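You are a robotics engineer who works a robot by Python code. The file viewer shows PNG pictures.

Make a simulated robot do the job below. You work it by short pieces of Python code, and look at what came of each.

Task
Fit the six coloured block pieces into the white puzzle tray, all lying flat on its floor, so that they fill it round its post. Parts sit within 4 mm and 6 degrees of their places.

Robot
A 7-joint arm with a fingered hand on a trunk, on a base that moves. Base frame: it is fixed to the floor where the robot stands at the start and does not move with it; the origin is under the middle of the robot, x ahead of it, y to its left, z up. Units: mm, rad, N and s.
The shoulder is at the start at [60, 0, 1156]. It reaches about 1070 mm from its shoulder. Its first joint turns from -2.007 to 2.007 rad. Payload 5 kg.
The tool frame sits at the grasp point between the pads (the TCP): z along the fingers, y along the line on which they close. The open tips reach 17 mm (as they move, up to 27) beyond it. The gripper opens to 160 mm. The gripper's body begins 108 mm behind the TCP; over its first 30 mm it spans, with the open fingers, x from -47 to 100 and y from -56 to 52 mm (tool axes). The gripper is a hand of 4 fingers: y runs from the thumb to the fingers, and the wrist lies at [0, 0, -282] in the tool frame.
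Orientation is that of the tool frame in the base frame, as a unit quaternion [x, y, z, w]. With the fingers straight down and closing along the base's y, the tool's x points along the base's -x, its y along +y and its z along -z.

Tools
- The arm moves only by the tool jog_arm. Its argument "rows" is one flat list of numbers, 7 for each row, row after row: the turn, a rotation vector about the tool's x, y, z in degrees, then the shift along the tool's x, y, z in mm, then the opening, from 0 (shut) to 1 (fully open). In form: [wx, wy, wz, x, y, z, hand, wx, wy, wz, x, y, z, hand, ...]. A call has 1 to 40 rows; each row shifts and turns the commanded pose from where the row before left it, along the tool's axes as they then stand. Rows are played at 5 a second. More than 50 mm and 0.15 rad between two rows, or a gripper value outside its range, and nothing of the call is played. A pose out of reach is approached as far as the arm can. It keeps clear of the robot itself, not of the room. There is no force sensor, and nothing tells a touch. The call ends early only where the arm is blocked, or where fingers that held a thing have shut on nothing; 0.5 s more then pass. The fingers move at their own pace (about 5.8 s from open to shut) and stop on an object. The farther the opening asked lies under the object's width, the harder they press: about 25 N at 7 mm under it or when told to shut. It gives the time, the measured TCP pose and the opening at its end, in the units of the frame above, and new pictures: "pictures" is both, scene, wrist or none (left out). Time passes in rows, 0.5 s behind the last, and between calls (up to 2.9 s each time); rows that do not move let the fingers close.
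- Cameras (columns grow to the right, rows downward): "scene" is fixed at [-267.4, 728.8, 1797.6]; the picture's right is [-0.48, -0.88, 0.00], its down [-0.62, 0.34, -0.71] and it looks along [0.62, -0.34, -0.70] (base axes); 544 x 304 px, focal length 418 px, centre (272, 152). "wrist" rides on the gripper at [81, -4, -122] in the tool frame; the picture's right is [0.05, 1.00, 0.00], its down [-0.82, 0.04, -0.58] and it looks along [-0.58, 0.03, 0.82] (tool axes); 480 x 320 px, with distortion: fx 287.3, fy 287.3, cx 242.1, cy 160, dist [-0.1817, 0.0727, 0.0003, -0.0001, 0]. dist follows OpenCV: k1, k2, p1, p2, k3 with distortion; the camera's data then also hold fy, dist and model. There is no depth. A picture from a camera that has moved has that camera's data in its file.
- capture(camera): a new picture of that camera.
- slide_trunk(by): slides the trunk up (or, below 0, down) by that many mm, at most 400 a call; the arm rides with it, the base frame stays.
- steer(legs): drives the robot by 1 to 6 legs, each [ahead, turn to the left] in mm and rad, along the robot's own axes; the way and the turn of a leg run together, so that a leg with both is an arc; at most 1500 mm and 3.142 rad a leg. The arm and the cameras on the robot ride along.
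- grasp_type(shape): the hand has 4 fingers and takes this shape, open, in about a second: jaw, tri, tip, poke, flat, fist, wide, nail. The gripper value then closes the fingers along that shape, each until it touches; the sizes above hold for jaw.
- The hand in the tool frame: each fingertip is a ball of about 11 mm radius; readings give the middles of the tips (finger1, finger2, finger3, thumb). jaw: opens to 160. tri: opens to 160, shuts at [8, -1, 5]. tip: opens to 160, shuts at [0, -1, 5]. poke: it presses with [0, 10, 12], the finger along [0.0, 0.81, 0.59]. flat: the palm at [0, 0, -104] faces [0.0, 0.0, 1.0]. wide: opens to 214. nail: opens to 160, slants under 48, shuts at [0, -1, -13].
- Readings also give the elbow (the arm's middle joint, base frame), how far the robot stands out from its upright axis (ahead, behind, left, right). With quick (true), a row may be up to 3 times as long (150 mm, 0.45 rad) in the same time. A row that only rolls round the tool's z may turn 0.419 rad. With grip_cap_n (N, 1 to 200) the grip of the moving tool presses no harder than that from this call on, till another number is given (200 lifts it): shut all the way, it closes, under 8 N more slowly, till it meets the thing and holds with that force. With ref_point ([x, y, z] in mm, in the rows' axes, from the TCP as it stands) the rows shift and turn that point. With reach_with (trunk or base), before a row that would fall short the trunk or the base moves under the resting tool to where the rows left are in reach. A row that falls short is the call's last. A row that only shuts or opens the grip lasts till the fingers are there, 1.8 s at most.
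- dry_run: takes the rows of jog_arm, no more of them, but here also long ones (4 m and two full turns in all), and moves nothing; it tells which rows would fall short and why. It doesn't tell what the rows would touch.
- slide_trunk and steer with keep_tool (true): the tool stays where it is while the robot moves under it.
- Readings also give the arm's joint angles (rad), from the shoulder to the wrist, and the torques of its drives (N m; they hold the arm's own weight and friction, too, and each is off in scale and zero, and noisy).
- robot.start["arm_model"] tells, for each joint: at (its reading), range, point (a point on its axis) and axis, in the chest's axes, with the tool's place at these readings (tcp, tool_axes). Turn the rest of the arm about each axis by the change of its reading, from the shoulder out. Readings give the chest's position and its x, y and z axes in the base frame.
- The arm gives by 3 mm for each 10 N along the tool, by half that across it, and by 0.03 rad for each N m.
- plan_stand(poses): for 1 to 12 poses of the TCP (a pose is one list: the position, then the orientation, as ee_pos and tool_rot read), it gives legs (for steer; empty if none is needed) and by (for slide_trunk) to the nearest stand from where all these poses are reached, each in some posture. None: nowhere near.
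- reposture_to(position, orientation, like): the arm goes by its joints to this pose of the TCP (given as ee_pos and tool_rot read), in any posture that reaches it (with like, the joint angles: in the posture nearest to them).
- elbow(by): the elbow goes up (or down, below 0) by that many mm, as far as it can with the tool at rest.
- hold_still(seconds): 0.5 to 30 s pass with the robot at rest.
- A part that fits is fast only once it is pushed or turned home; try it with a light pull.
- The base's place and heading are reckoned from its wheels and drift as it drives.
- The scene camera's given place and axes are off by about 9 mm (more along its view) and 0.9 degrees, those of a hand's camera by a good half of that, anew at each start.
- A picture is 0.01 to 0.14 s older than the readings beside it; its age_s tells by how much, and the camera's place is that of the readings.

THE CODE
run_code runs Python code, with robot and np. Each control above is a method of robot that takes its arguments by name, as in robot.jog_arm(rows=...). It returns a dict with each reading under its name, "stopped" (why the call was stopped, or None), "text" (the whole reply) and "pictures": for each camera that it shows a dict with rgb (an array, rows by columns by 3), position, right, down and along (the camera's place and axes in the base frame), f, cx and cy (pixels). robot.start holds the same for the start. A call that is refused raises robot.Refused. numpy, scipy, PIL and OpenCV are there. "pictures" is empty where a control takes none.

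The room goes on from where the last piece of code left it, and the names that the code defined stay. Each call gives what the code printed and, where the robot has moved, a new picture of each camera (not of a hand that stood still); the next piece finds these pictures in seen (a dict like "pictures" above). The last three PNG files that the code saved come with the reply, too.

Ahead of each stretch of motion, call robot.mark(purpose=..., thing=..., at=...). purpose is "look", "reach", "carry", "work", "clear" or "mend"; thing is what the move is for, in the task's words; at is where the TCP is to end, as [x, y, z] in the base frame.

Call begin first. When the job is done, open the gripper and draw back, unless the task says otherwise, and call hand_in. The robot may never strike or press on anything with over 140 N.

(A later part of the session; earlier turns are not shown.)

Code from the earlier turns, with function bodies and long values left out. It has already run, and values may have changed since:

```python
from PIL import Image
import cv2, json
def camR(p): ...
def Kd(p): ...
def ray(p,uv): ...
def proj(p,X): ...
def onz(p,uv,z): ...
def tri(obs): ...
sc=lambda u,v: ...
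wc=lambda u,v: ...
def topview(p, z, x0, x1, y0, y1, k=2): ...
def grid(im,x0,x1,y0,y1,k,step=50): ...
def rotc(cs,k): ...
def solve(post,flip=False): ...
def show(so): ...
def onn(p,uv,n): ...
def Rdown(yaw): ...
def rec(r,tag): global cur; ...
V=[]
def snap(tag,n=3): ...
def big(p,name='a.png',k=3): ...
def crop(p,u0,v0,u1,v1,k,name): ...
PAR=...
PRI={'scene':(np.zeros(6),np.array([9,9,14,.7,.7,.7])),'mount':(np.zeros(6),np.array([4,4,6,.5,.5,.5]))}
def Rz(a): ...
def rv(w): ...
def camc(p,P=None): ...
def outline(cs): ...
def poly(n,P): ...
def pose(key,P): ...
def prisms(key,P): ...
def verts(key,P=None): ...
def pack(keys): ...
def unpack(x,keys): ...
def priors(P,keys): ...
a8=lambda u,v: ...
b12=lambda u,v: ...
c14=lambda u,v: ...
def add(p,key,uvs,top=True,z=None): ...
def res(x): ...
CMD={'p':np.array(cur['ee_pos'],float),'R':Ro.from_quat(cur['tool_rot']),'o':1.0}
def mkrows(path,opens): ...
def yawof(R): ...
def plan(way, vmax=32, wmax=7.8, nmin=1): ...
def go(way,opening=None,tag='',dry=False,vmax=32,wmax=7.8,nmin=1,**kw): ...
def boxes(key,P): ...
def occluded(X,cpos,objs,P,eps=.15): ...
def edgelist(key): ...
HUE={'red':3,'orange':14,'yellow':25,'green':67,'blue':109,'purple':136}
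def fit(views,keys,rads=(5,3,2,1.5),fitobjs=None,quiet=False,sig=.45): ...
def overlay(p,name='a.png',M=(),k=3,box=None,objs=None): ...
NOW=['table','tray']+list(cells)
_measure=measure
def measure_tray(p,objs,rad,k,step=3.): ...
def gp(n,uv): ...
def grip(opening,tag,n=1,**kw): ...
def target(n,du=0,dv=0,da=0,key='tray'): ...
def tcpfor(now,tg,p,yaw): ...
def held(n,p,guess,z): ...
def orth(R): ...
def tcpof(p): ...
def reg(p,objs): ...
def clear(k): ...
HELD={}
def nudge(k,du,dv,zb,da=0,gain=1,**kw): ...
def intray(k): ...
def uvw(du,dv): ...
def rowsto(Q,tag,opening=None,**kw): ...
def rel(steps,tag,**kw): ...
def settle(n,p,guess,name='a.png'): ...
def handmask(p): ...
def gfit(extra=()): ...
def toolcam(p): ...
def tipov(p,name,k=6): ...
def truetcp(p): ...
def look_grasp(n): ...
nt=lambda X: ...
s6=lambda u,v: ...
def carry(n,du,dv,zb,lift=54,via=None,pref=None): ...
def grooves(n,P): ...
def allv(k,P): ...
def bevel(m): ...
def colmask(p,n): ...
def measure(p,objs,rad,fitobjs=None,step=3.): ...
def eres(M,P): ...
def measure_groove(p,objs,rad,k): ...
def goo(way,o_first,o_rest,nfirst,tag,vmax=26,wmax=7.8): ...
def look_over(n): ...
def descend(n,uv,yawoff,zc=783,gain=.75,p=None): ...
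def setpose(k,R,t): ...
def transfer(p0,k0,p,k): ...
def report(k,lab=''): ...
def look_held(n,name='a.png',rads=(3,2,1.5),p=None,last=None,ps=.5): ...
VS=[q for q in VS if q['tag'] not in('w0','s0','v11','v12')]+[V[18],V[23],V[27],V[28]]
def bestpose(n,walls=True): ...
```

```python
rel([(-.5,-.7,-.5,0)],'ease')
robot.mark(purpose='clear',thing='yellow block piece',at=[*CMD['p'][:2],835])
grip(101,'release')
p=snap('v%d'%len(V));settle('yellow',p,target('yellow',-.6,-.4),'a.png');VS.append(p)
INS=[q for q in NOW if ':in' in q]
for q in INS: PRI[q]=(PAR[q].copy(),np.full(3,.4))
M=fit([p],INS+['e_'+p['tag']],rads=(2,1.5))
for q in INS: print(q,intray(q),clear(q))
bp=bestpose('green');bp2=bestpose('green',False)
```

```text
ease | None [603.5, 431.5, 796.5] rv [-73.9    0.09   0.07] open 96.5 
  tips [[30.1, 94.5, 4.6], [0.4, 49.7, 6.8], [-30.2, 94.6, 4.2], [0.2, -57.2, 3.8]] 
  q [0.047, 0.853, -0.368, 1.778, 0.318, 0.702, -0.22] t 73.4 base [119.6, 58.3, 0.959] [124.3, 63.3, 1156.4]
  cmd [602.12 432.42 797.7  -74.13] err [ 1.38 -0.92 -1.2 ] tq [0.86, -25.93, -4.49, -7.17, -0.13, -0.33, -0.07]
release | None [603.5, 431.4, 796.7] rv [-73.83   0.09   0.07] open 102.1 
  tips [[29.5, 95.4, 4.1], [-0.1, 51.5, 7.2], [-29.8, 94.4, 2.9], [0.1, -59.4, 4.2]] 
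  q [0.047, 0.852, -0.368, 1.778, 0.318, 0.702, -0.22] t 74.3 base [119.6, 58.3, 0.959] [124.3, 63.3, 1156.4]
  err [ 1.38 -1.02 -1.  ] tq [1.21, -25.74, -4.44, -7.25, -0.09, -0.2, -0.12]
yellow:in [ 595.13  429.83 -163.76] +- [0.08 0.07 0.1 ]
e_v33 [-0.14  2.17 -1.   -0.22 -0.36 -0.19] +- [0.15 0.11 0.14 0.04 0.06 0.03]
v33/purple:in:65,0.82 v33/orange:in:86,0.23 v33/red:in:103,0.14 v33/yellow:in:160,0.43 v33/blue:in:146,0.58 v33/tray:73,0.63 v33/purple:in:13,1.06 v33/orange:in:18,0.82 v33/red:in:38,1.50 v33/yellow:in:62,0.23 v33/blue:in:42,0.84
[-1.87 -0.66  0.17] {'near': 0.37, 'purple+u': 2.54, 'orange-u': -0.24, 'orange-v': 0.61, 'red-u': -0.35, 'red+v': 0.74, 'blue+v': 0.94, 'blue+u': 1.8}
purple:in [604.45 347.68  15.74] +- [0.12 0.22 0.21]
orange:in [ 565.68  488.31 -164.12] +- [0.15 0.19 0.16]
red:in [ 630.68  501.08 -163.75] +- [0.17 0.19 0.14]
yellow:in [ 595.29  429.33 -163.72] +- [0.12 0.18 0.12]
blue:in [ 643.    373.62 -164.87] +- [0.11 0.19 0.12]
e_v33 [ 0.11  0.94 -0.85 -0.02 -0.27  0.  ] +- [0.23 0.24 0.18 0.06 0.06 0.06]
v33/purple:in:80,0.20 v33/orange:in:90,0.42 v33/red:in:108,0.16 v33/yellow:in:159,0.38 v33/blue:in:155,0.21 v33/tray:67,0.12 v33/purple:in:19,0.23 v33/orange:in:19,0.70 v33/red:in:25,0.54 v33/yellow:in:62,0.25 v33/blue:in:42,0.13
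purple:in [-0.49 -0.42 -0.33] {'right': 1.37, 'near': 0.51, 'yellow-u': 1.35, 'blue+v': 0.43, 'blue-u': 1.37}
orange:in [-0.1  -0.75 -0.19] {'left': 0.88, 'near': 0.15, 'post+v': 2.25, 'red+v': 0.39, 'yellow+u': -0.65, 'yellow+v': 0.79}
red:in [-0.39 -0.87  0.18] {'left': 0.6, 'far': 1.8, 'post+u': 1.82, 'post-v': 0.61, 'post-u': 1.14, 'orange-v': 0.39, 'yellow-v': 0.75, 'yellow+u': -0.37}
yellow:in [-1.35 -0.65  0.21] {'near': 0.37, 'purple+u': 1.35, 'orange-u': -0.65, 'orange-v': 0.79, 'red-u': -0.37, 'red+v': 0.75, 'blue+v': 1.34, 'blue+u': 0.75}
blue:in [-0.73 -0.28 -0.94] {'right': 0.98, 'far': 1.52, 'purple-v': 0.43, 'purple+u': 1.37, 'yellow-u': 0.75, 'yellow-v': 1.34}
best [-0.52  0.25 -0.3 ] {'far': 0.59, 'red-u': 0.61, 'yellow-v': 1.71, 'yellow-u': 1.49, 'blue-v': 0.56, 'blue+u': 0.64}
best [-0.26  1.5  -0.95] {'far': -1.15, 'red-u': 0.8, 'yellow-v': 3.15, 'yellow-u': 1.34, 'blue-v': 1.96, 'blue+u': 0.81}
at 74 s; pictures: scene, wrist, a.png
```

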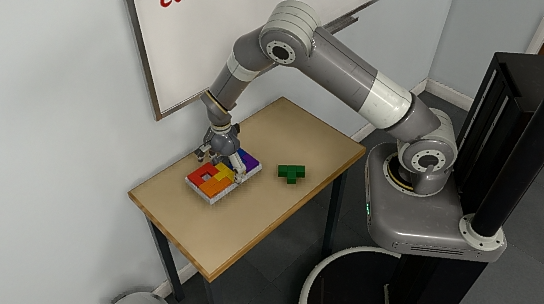

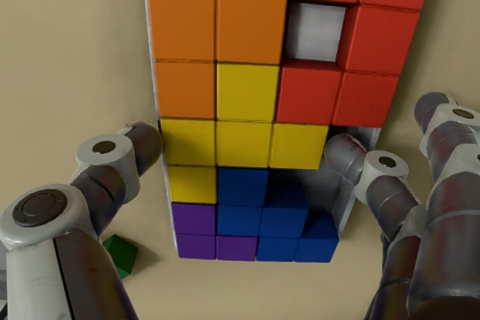

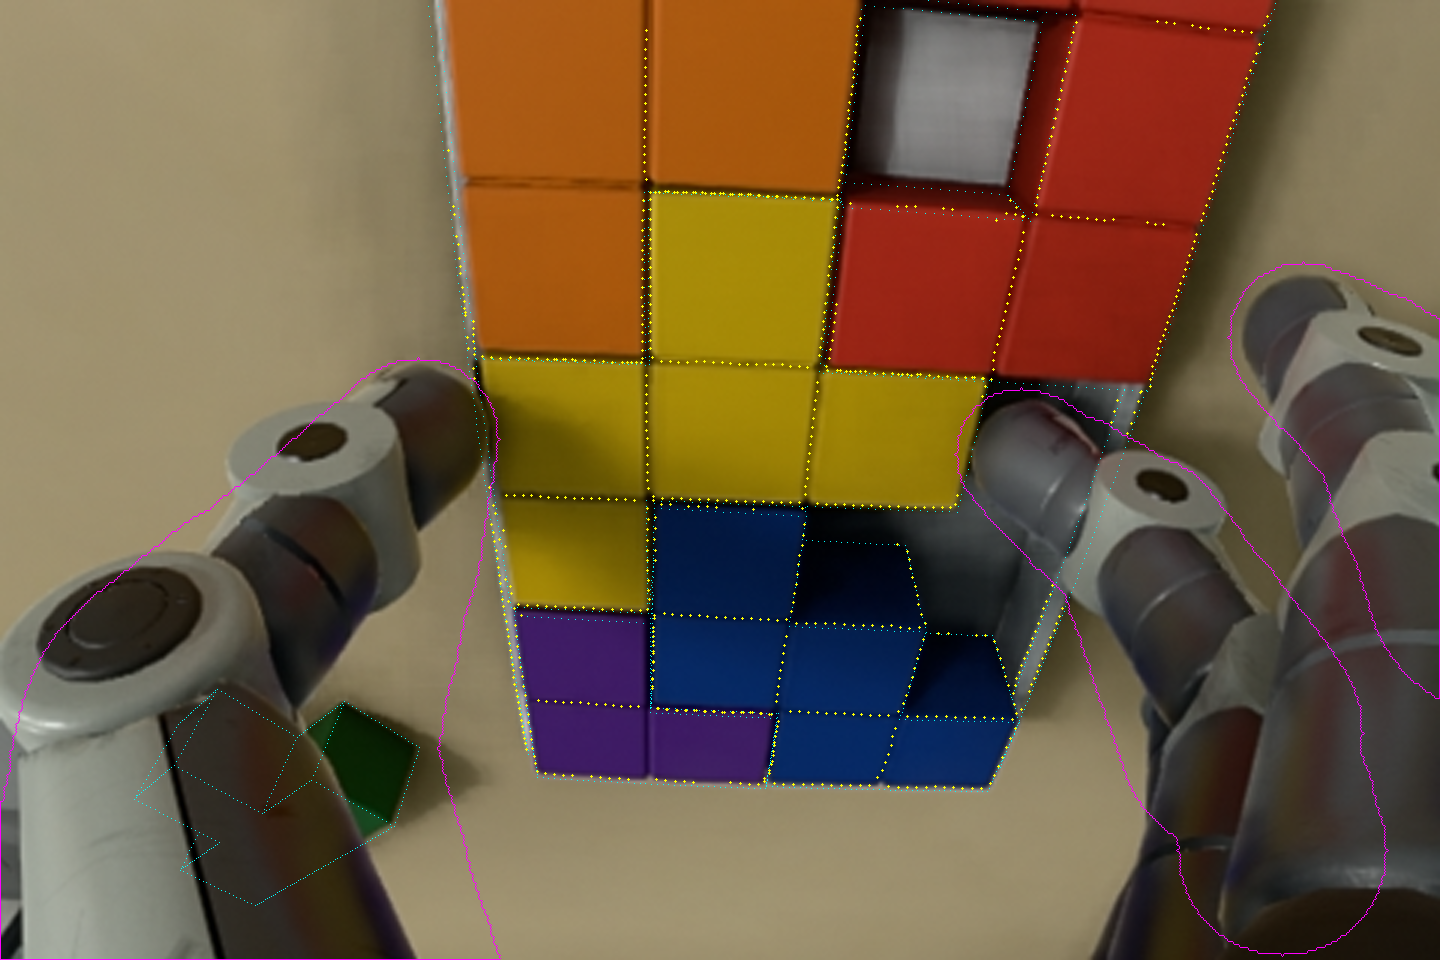

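```python
for q in INS: PAR[q]=PRI[q][0].copy();del PRI[q]
def inside(X,objs):
    o=np.zeros(len(X),bool)
    for k_ in objs:
        R,t=pose(k_,PAR);L=(X-t)@R
        for lo,hi in boxes(k_,PAR): o|=((L>lo-.8)&(L<hi+.8)).all(1)
    return o
def dropseam(m,objs):
    Vx=verts(m['k']);X=Vx[m['I']]*(1-m['T'])+Vx[m['J']]*m['T'];D=Vx[m['J']]-Vx[m['I']];D/=np.linalg.norm(D,axis=1)[:,None];A=np.cross(D,[0,0,1.])
    oth=[o for o in objs if o!=m['k'] and o!='tray'];bad=inside(X+3*A-[0,0,2],oth)|(X[:,2]<PAR['zt'][0]+8)&(':in' in m['k'])
    c=camc(m['p'])
    for sh in([1.5,0,0],[-1.5,0,0],[0,1.5,0],[0,-1.5,0]): bad|=occluded(X+sh,c['position'],oth,PAR)
    for f in('I','J','T','n','uv','w'): m[f]=m[f][~bad]
    return m
def measure(p,objs,rad,fitobjs=None,step=3.):
    fo=objs if fitobjs is None else fitobjs;pcs=[k for k in fo if k.split(':')[0] in HUE]
    M=([dropseam(m,objs) for m in _measure(p,objs,rad,pcs,step)] if pcs else [])+[m for k in fo if k.startswith('tray') for m in measure_tray(p,objs,rad,k)]
    return [bevel(m) for m in M if len(m['I'])]+[m for k in pcs for m in measure_groove(p,objs,rad,k)]
PAR['e_v33']=PAR['e_v32'].copy();PAR['yellow:in']=target('yellow',-.8,-.6)
M=fit([p],['yellow:in','e_v33'],rads=(4,3,2,1.5));overlay(p,'a.png',M)
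LV=[V[i] for i in(9,15,20,26,30,32,33)]
M=fit(LV,INS+['yellow:v30','yellow:v32']+['e_'+q['tag'] for q in LV],rads=(2,1.5),quiet=True)
for q in INS: print(q,intray(q),clear(q))
bp=bestpose('green')
```

```text
yellow:in [ 595.32  428.75 -163.42] +- [0.1  0.1  0.16]
e_v33 [ 0.64  0.84 -0.95 -0.13 -0.18 -0.06] +- [0.15 0.11 0.11 0.04 0.06 0.03]
v33/purple:in:41,0.12 v33/orange:in:57,0.40 v33/red:in:105,0.13 v33/yellow:in:34,0.20 v33/blue:in:94,0.58 v33/tray:84,0.26 v33/purple:in:20,0.28 v33/orange:in:38,0.47 v33/red:in:44,0.37 v33/yellow:in:62,0.16 v33/blue:in:42,0.11
purple:in [ 0.19 -0.46 -0.58] {'right': 0.53, 'near': 0.37, 'yellow-u': 1.24, 'blue+v': 0.58, 'blue-u': 1.5}
orange:in [-0.84 -0.6   0.03] {'left': 0.23, 'near': 0.46, 'post+v': 2.12, 'red+v': 0.54, 'yellow+u': 0.67, 'yellow+v': 0.22}
red:in [-0.86 -0.83  0.03] {'left': 0.2, 'far': 1.88, 'post+u': 2.36, 'post-v': 0.68, 'post-u': 0.67, 'orange-v': 0.54, 'yellow-v': 0.9, 'yellow+u': 0.44}
yellow:in [-0.8  -0.81  0.44] {'near': 0.15, 'purple+u': 1.24, 'orange-u': 0.67, 'orange-v': 0.22, 'red-u': 0.44, 'red+v': 0.9, 'blue+v': 1.23, 'blue+u': 0.92}
blue:in [-0.05 -0.34 -0.83] {'right': 0.39, 'far': 1.55, 'purple-v': 0.58, 'purple+u': 1.5, 'yellow-u': 0.92, 'yellow-v': 1.23}
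best [-0.53  0.35 -0.  ] {'far': 0.73, 'red-u': 1.1, 'yellow-v': 1.83, 'yellow-u': 1.22, 'blue-v': 0.73, 'blue+u': 1.15}
at 74 s; pictures: a.png
```

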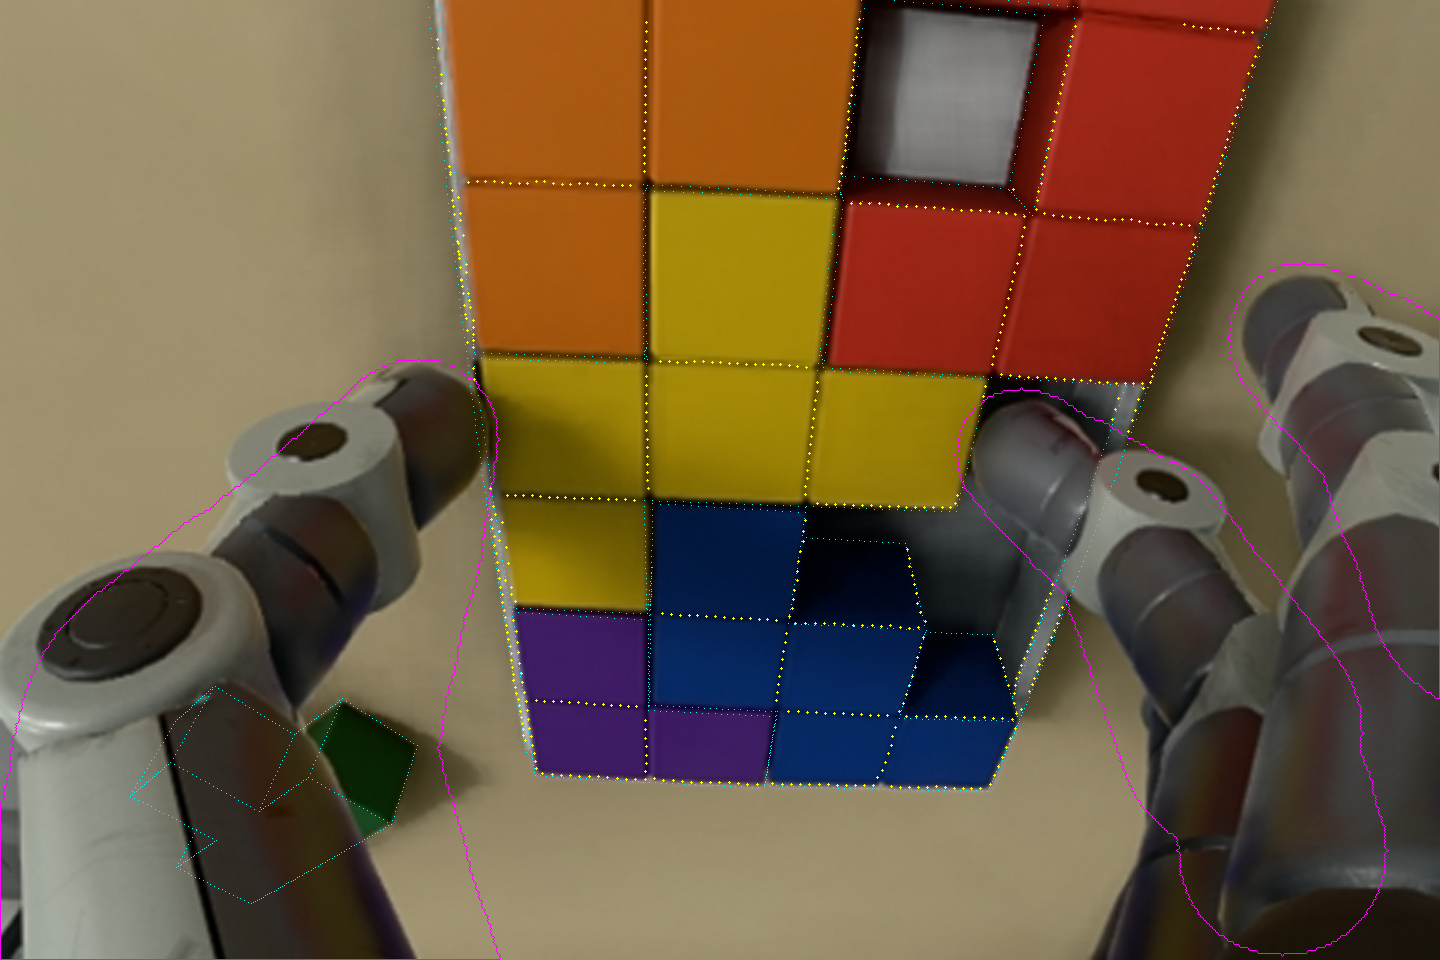

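```python
G=gp('green',(1,-.5));print(G);x,y,z=CMD['p']
robot.mark(purpose='reach',thing='green block piece',at=[G[0],G[1],784])
goo([[x,y,840,CMD['yaw']],[G[0],G[1],840,PAR['green'][2]],[G[0],G[1],815,PAR['green'][2]]],101,74,3,'to green')
p=look_over('green')
```

```text
[503.33 240.65 752.43]
to green | None [504.9, 238.1, 813.2] rv [-120.25    0.08   -0.31] open 73.7 
  tips [[29.7, 125.0, -15.7], [-0.5, 46.2, 5.5], [-29.5, 124.2, -13.8], [-0.3, -50.5, 4.5]] 
  q [0.155, 0.602, -0.48, 2.351, 0.728, 0.412, 0.021] t 77.4 base [119.6, 58.3, 0.959] [124.5, 63.4, 1156.5]
  cmd [ 503.33  240.65  815.   -120.47] err [ 1.57 -2.55 -1.8 ] rows 13 elbow [342.4, 276.3, 1455.6]
e_v34 [ 0.   -0.   -0.33  0.01  0.02 -0.  ] +- [0.6  0.6  0.3  0.09 0.1  0.1 ]
green [ 511.82  235.52 -120.29] +- [0.68 0.67 0.18]
v34/green:109,0.20 v34/green:42,0.56
[ 505.42  236.61  814.24 -120.03   -0.18   -0.38]
at 77 s; pictures: scene, wrist, a.png
```

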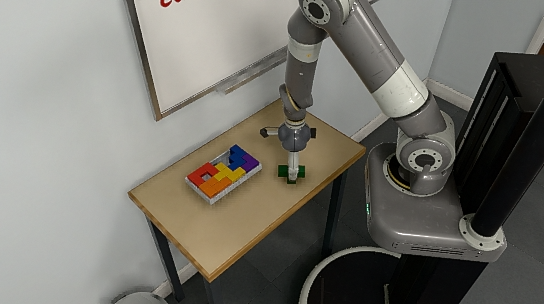

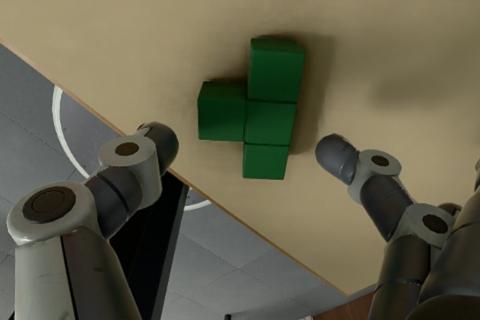

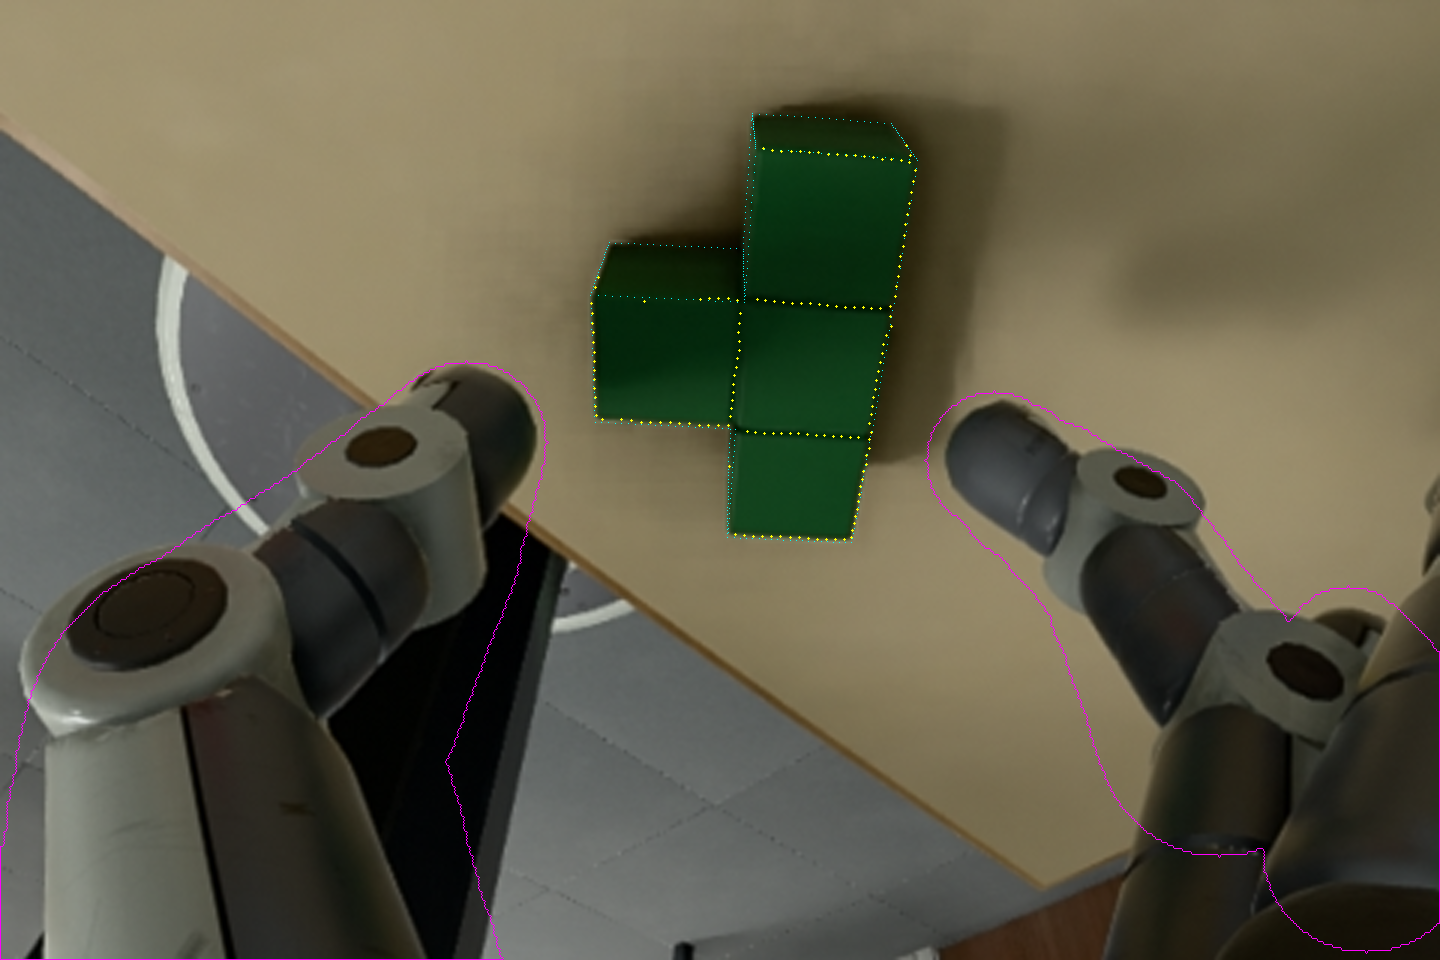

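```python
descend('green',(1,-.46),0,zc=784.3,gain=.8)
grip(48,'close',grip_cap_n=12)
k=look_grasp('green')
```

```text
down | None [504.6, 240.6, 784.4] rv [-120.25   -0.07   -0.36] open 73.7 
  tips [[29.7, 125.0, -15.7], [-0.5, 46.2, 5.5], [-29.5, 124.2, -13.8], [-0.3, -50.5, 4.5]] 
  q [0.244, 0.67, -0.374, 2.33, 0.833, 0.33, -0.037] t 78.5 base [119.6, 58.3, 0.959] [124.3, 63.2, 1156.5]
  cmd [ 504.7   241.93  784.3  -120.29] err [-0.1  -1.33  0.1 ] rows 4 tq [1.76, -19.45, -3.04, -3.05, -0.01, -0.36, -0.15]
close | None [504.6, 240.5, 784.5] rv [-120.25   -0.07   -0.36] open 54.1 
  tips [[29.5, 107.5, -2.6], [0.6, 37.0, 6.0], [-30.6, 106.1, 0.7], [-0.2, -40.4, 4.1]] 
  q [0.246, 0.67, -0.372, 2.332, 0.834, 0.328, -0.037] t 79.8 base [119.6, 58.3, 0.959] [124.3, 63.3, 1156.5]
  err [-0.1  -1.43  0.2 ] tq [1.15, -18.83, -3.46, -3.5, -0.1, -0.32, -0.11]
green:v35 [ 510.58  236.93 -120.17  752.85    0.17    0.08] +- [0.68 0.73 0.19 0.42 0.24 0.31]
e_v35 [ 0.02 -0.02 -0.6   0.02 -0.01  0.  ] +- [0.6  0.6  0.45 0.1  0.1  0.1 ]
v35/green:v35:108,0.30 v35/green:v35:47,0.35
[ 511.82  235.52 -120.29] [ 504.7   239.89  784.33 -120.2    -0.03   -0.2 ]
at 80 s; pictures: scene, wrist, a.png
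```

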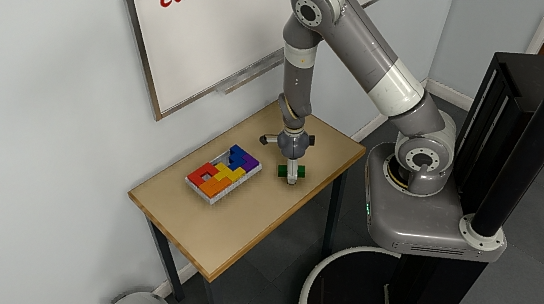

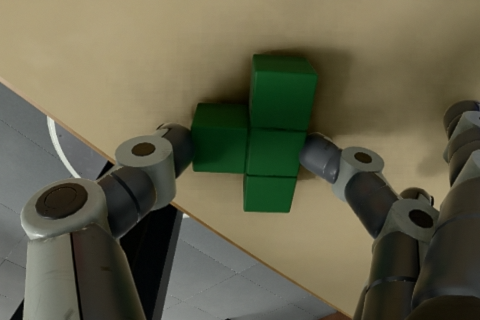

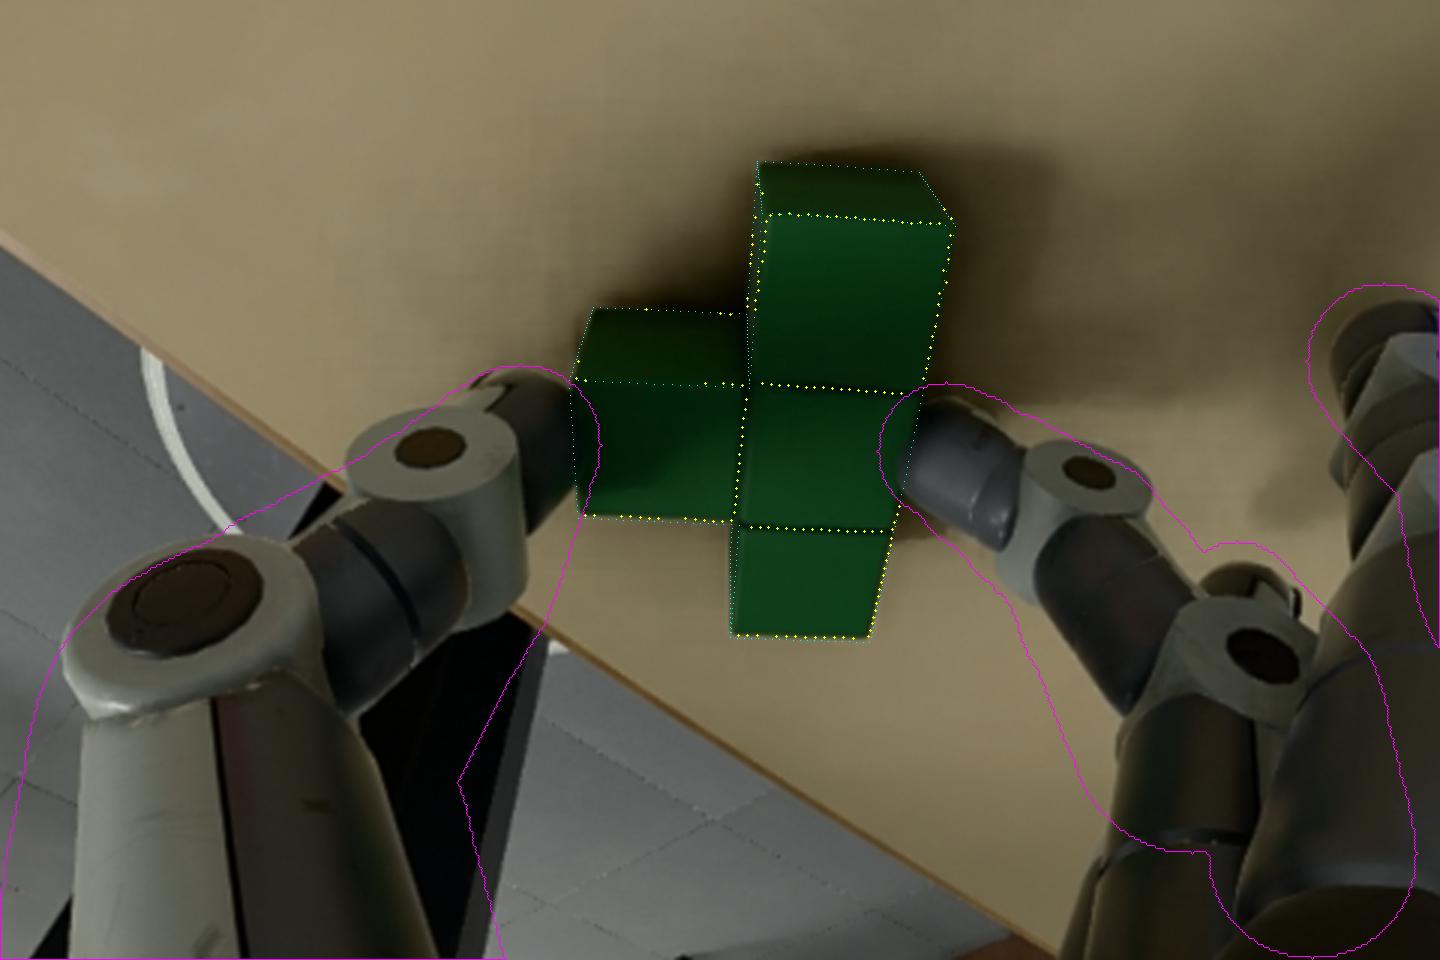

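```python
T=tcpfor(PAR[k],target('green',-.5,1.3),truetcp(V[-1]),CMD['yaw']);x,y,z0=CMD['p']
robot.mark(purpose='carry',thing='green block piece',at=[T[0],T[1],z0+23])
go([[x,y,z0+22,CMD['yaw']]],tag='lift',vmax=14)
p=snap('v%d'%len(V));k1=held('green',p,np.zeros(3),0);transfer(*HELD['last'],p,k1);print(PAR[k1]);PRI[k1]=(PAR[k1].copy(),np.full(6,1.5));M=fit([p],[k1],rads=(4,2,1.5));overlay(p,'a.png',M);HELD['last']=(p,k1)
```

```text
lift | None [505.3, 241.9, 806.2] rv [-120.25   -0.07   -0.36] open 54.1 
  tips [[29.7, 98.9, 3.2], [0.6, 37.0, 6.0], [-30.5, 106.8, -1.3], [-0.2, -40.4, 4.1]] 
  q [0.173, 0.62, -0.452, 2.342, 0.754, 0.393, 0.012] t 81.0 base [119.6, 58.3, 0.959] [124.2, 63.4, 1156.5]
  cmd [ 504.7   241.93  806.3  -120.29] err [ 0.6  -0.03 -0.1 ] rows 4 tq [0.88, -17.64, -3.82, -4.32, -0.18, -0.22, -0.06]
[ 512.    237.72 -120.1   773.91    0.18   -0.17]
green:v36 [ 512.17  238.34 -120.36  774.58    0.68   -0.06] +- [0.15 0.27 0.12 0.32 0.18 0.36]
v36/green:v36:116,0.15 v36/green:v36:47,0.32
at 81 s; pictures: scene, wrist, a.png
```

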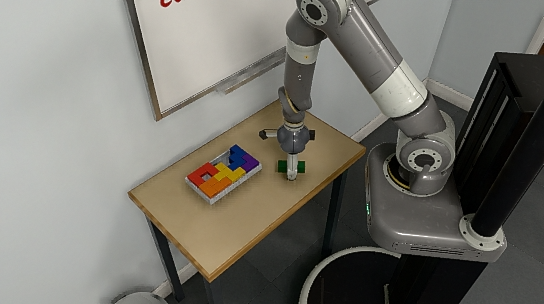

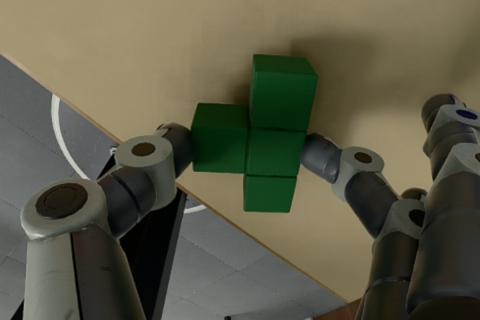

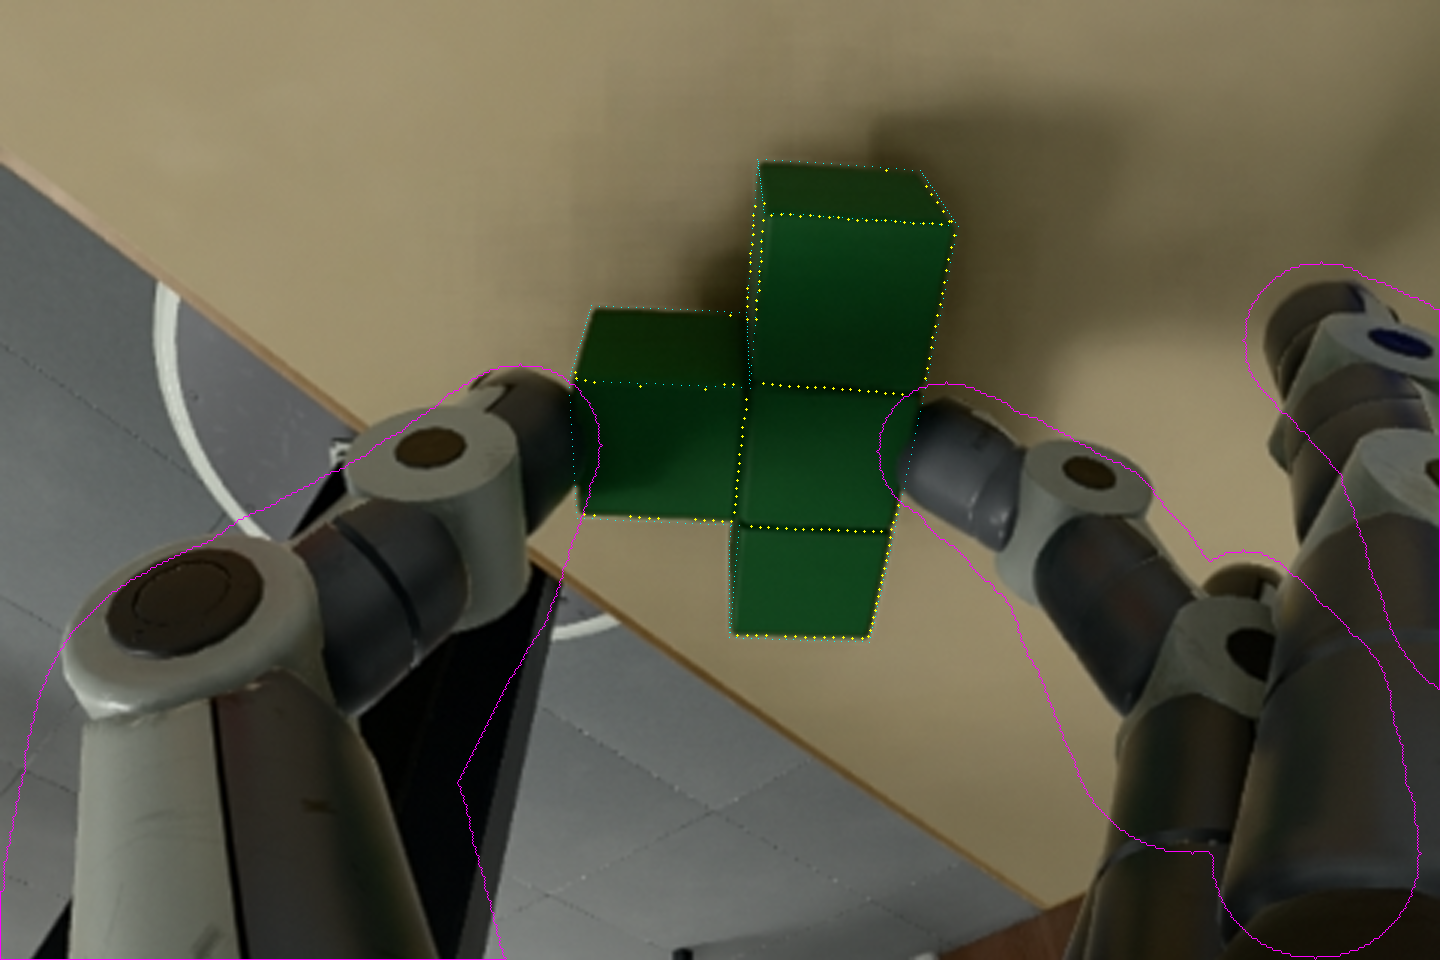

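```python
def colmask(p,n):
    h=cv2.cvtColor(p['rgb'],cv2.COLOR_RGB2HSV).astype(int);dh=abs((h[...,0]-HUE[n]+90)%180-90)
    return (dh<{'red':8,'orange':5,'yellow':6,'green':27}.get(n,16))&(h[...,1]>{'orange':115,'yellow':135}.get(n,100))
x,y,z=CMD['p'];Tx,Ty=T[:2]-[.9,-1.8]
go([[x+5,y+6,z0+56,CMD['yaw']+2],[Tx,Ty,z0+57,T[2]],[Tx,Ty,z0+42,T[2]]],tag='carry',vmax=24)
k=look_held('green',ps=1,rads=(4,3,2,1.5))
```

```text
carry | None [656.4, 417.8, 825.4] rv [-73.9   -0.32   0.05] open 54.1 
  tips [[29.7, 98.9, 3.2], [0.6, 37.0, 6.0], [-30.5, 106.8, -1.3], [-0.2, -40.4, 4.1]] 
  q [0.106, 0.859, -0.41, 1.667, 0.26, 0.827, -0.291] t 84.3 base [119.6, 58.3, 0.959] [124.7, 63.3, 1155.4]
  cmd [654.92 416.   826.3  -74.05] err [ 1.48  1.8  -0.9 ] rows 14 tq [1.01, -27.13, -5.06, -7.97, -0.01, -0.35, -0.06]
  rigid du,dv,da [-1.24  1.91  0.04] bottom 42.5 tilt [0.44 0.32] {'far': -0.86, 'red-u': 0.4, 'yellow-v': 3.38, 'yellow-u': 0.55, 'blue-v': 2.28, 'blue+u': 1.85}
  fit   du,dv,da [-1.19  1.72 -0.22] bottom 42.5 tilt [0.17 0.59] {'far': -0.82, 'red-u': 0.42, 'yellow-v': 3.27, 'yellow-u': 0.43, 'blue-v': 2.16, 'blue+u': 1.97}
   purple:in:10,0.29 orange:in:25,0.13 red:in:38,0.20 yellow:in:57,0.16 blue:in:16,0.09 green:v37:177,0.21 tray:11,0.33 red:in:14,0.42 yellow:in:60,0.57 blue:in:21,0.27 green:v37:48,0.37
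at 84 s; pictures: scene, wrist, a.png
```

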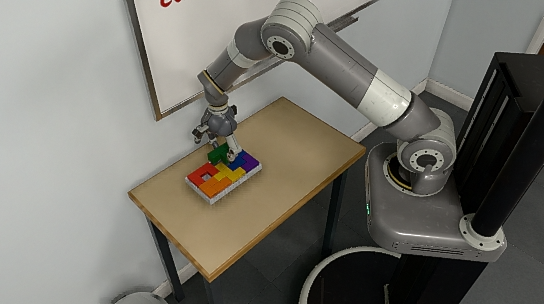

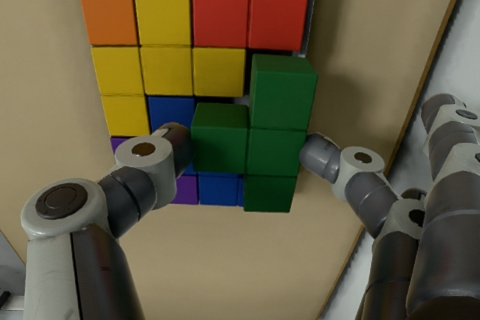

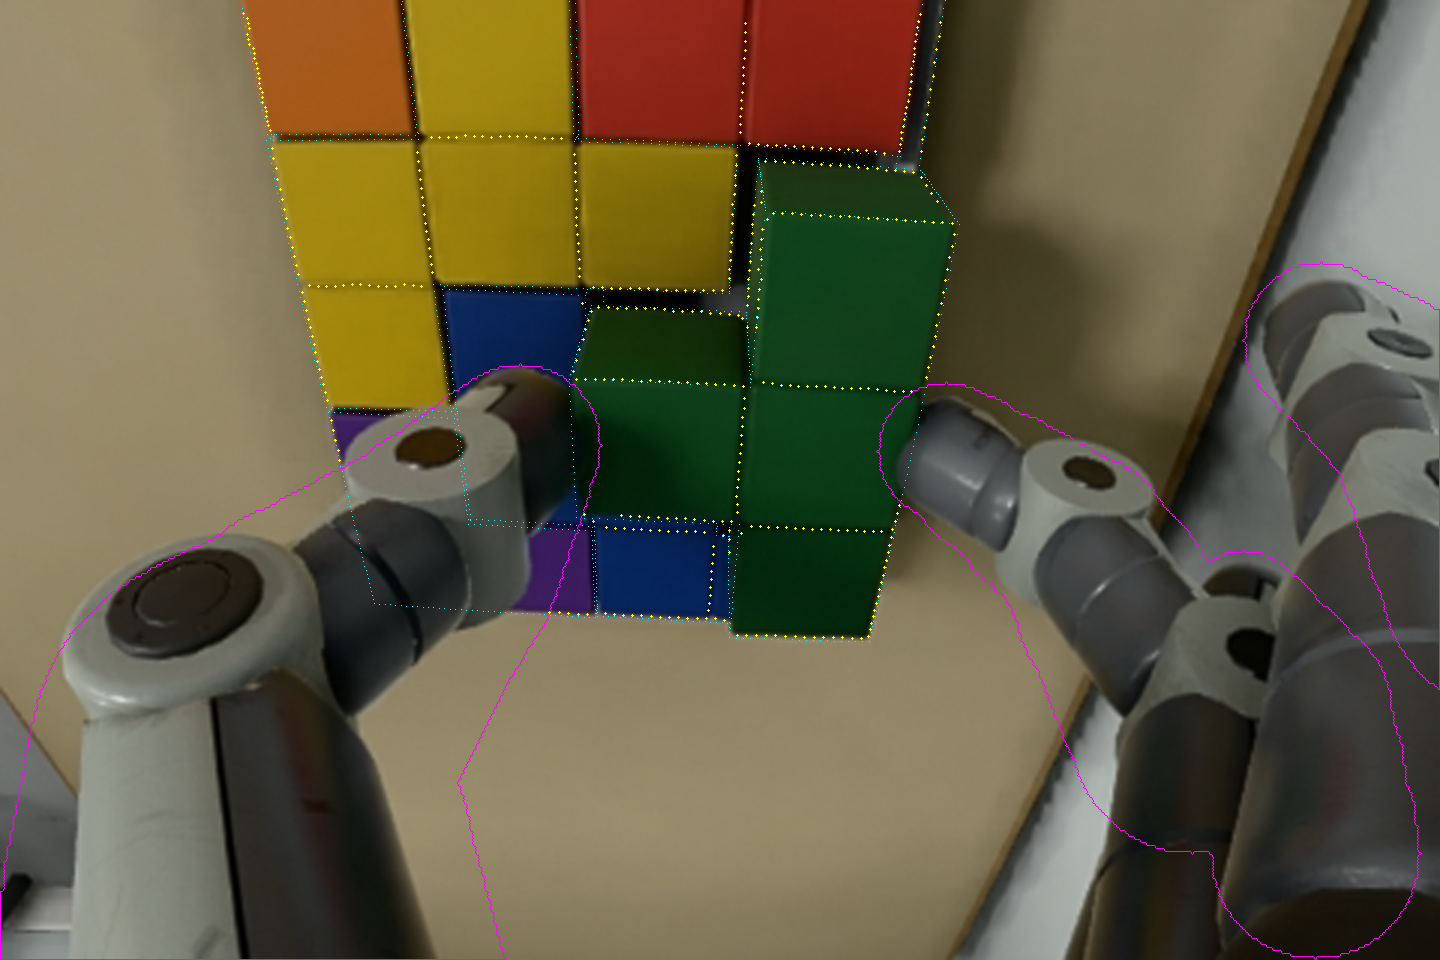

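```python
rel([(.5,-.3,-2.5,0),(.6,-.4,-5.5,0),(.6,-.5,-8.5,0),(.6,-1.1,-12,0),(.6,-1.5,-15,0)],'enter')
k=look_held('green',ps=.7,rads=(4,3,2,1.5))
```

```text
enter | None [654.6, 415.5, 810.7] rv [-73.99  -0.32   0.05] open 54.1 
  tips [[29.7, 98.9, 3.2], [0.6, 37.0, 6.0], [-30.5, 106.8, -1.3], [-0.2, -40.4, 4.1]] 
  q [0.115, 0.883, -0.396, 1.67, 0.279, 0.796, -0.291] t 85.5 base [119.6, 58.3, 0.959] [125.0, 63.3, 1155.4]
  cmd [653.64 415.01 811.3  -74.05] err [ 0.96  0.49 -0.6 ] tq [1.59, -27.84, -4.87, -7.67, 0.02, -0.35, -0.11]
  rigid du,dv,da [-0.23 -0.31 -0.31] bottom 26.9 tilt [0.14 0.55] {'far': 1.15, 'red-u': 1.36, 'yellow-v': 1.26, 'yellow-u': 1.31, 'blue-v': 0.15, 'blue+u': 1.04}
  fit   du,dv,da [-0.45 -0.25 -0.22] bottom 27.1 tilt [0.3  0.49] {'far': 1.16, 'red-u': 1.16, 'yellow-v': 1.29, 'yellow-u': 1.16, 'blue-v': 0.18, 'blue+u': 1.2}
   purple:in:10,0.13 orange:in:35,0.14 red:in:27,0.13 yellow:in:30,0.08 blue:in:27,0.11 green:v38:127,0.28 tray:13,0.15 red:in:15,0.63 yellow:in:65,0.66 blue:in:20,0.24 green:v38:48,0.38
at 86 s; pictures: scene, wrist, a.png
```

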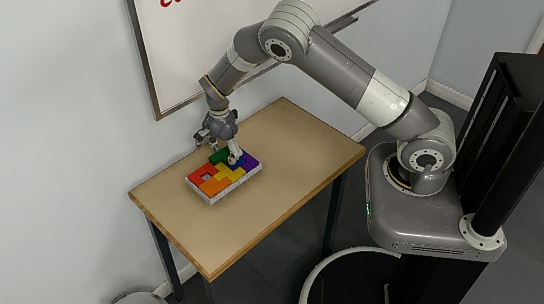

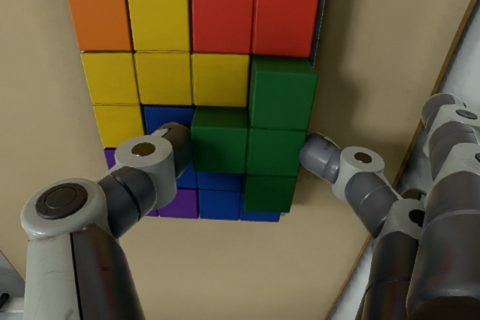

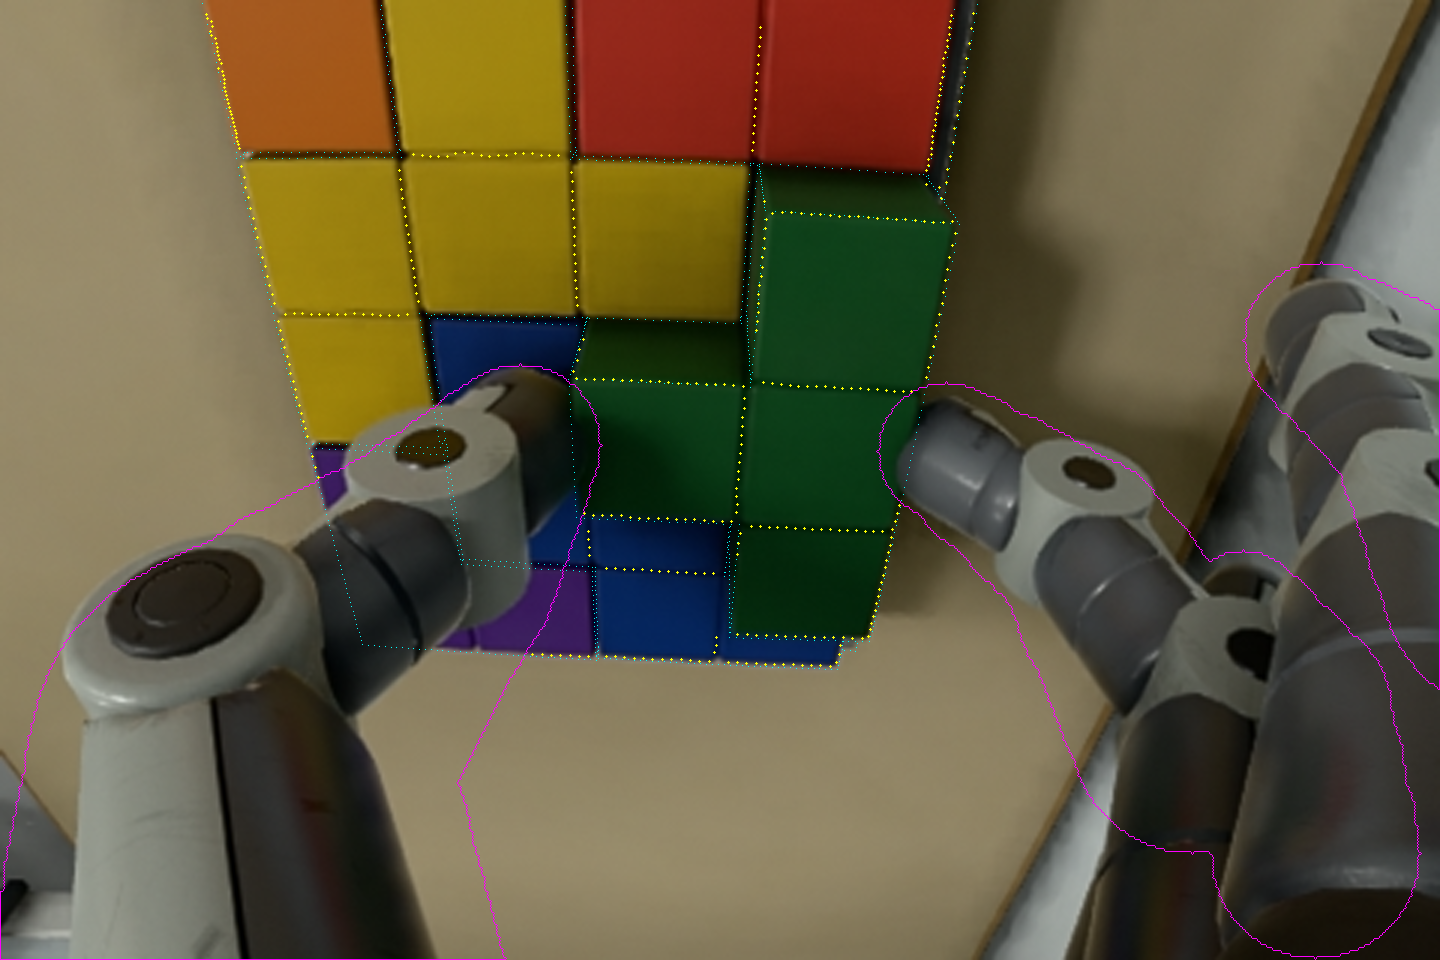

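```python
rel([(0,.1,-2.5,0),(0,.2,-4.8,0)],'insert')
k=look_held('green','b.png',ps=.7,rads=(4,3,2,1.5))
if PAR[k][3]-PAR['zt'][0]<24 and abs(PAR[k][4:]).max()<2:
    robot.mark(purpose='clear',thing='green block piece',at=[*CMD['p'][:2],850])
    grip(66,'release')
    p=snap('v%d'%len(V));settle('green',p,PAR[k],'a.png')
```

```text
insert | None [654.5, 413.6, 807.5] rv [-73.99  -0.32   0.05] open 54.1 
  tips [[29.7, 98.9, 3.2], [0.6, 37.0, 6.0], [-30.5, 106.8, -1.3], [-0.2, -40.4, 4.1]] 
  q [0.119, 0.89, -0.393, 1.667, 0.284, 0.787, -0.291] t 86.2 base [119.6, 58.3, 0.959] [124.9, 63.2, 1155.4]
  cmd [653.83 415.07 806.5  -74.05] err [ 0.67 -1.47  1.  ] tq [1.55, -27.01, -4.74, -7.87, -0.11, -0.3, -0.14]
  rigid du,dv,da [-0.45 -0.05 -0.21] bottom 23.2 tilt [0.32 0.46] {'far': 0.96, 'red-u': 1.16, 'yellow-v': 1.49, 'yellow-u': 1.16, 'blue-v': 0.39, 'blue+u': 1.2}
  fit   du,dv,da [-0.54 -0.04 -0.19] bottom 23.3 tilt [0.4 0.5] {'far': 0.97, 'red-u': 1.07, 'yellow-v': 1.49, 'yellow-u': 1.09, 'blue-v': 0.39, 'blue+u': 1.27}
   purple:in:10,0.14 orange:in:39,0.18 red:in:29,0.15 yellow:in:31,0.09 blue:in:30,0.13 green:v39:125,0.31 tray:12,0.16 red:in:16,0.67 yellow:in:67,0.66 blue:in:25,0.23 green:v39:47,0.37
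release | None [653.9, 414.0, 806.0] rv [-73.99  -0.23   0.11] open 66.5 
  tips [[29.5, 124.1, -14.1], [0.6, 43.4, 6.2], [-29.3, 119.7, -11.5], [-0.9, -46.6, 3.9]] 
  q [0.12, 0.89, -0.391, 1.667, 0.284, 0.789, -0.293] t 87.7 base [119.6, 58.3, 0.959] [125.0, 63.2, 1155.4]
  err [ 0.07 -1.07 -0.5 ] tq [1.17, -26.99, -4.93, -7.91, -0.06, -0.27, -0.13]
green:in [662.45 415.48 -70.73] +- [0.15 0.2  0.26]
e_v40 [ 0.75 -0.46 -1.37 -0.13 -0.14  0.14] +- [0.22 0.21 0.11 0.06 0.07 0.05]
v40/purple:in:11,0.19 v40/orange:in:38,0.19 v40/red:in:29,0.16 v40/green:in:31,0.69 v40/yellow:in:32,0.10 v40/blue:in:36,0.16 v40/tray:22,0.25 v40/red:in:16,0.52 v40/green:in:32,0.55 v40/yellow:in:67,0.59 v40/blue:in:34,1.09
[0.51 1.45 3.2 ] {'far': -2.83, 'red-u': 0.99, 'yellow-v': 0.66, 'yellow-u': 3.01, 'blue-v': 1.11, 'blue+u': -1.92}
at 88 s; pictures: scene, wrist, b.png, a.png
```

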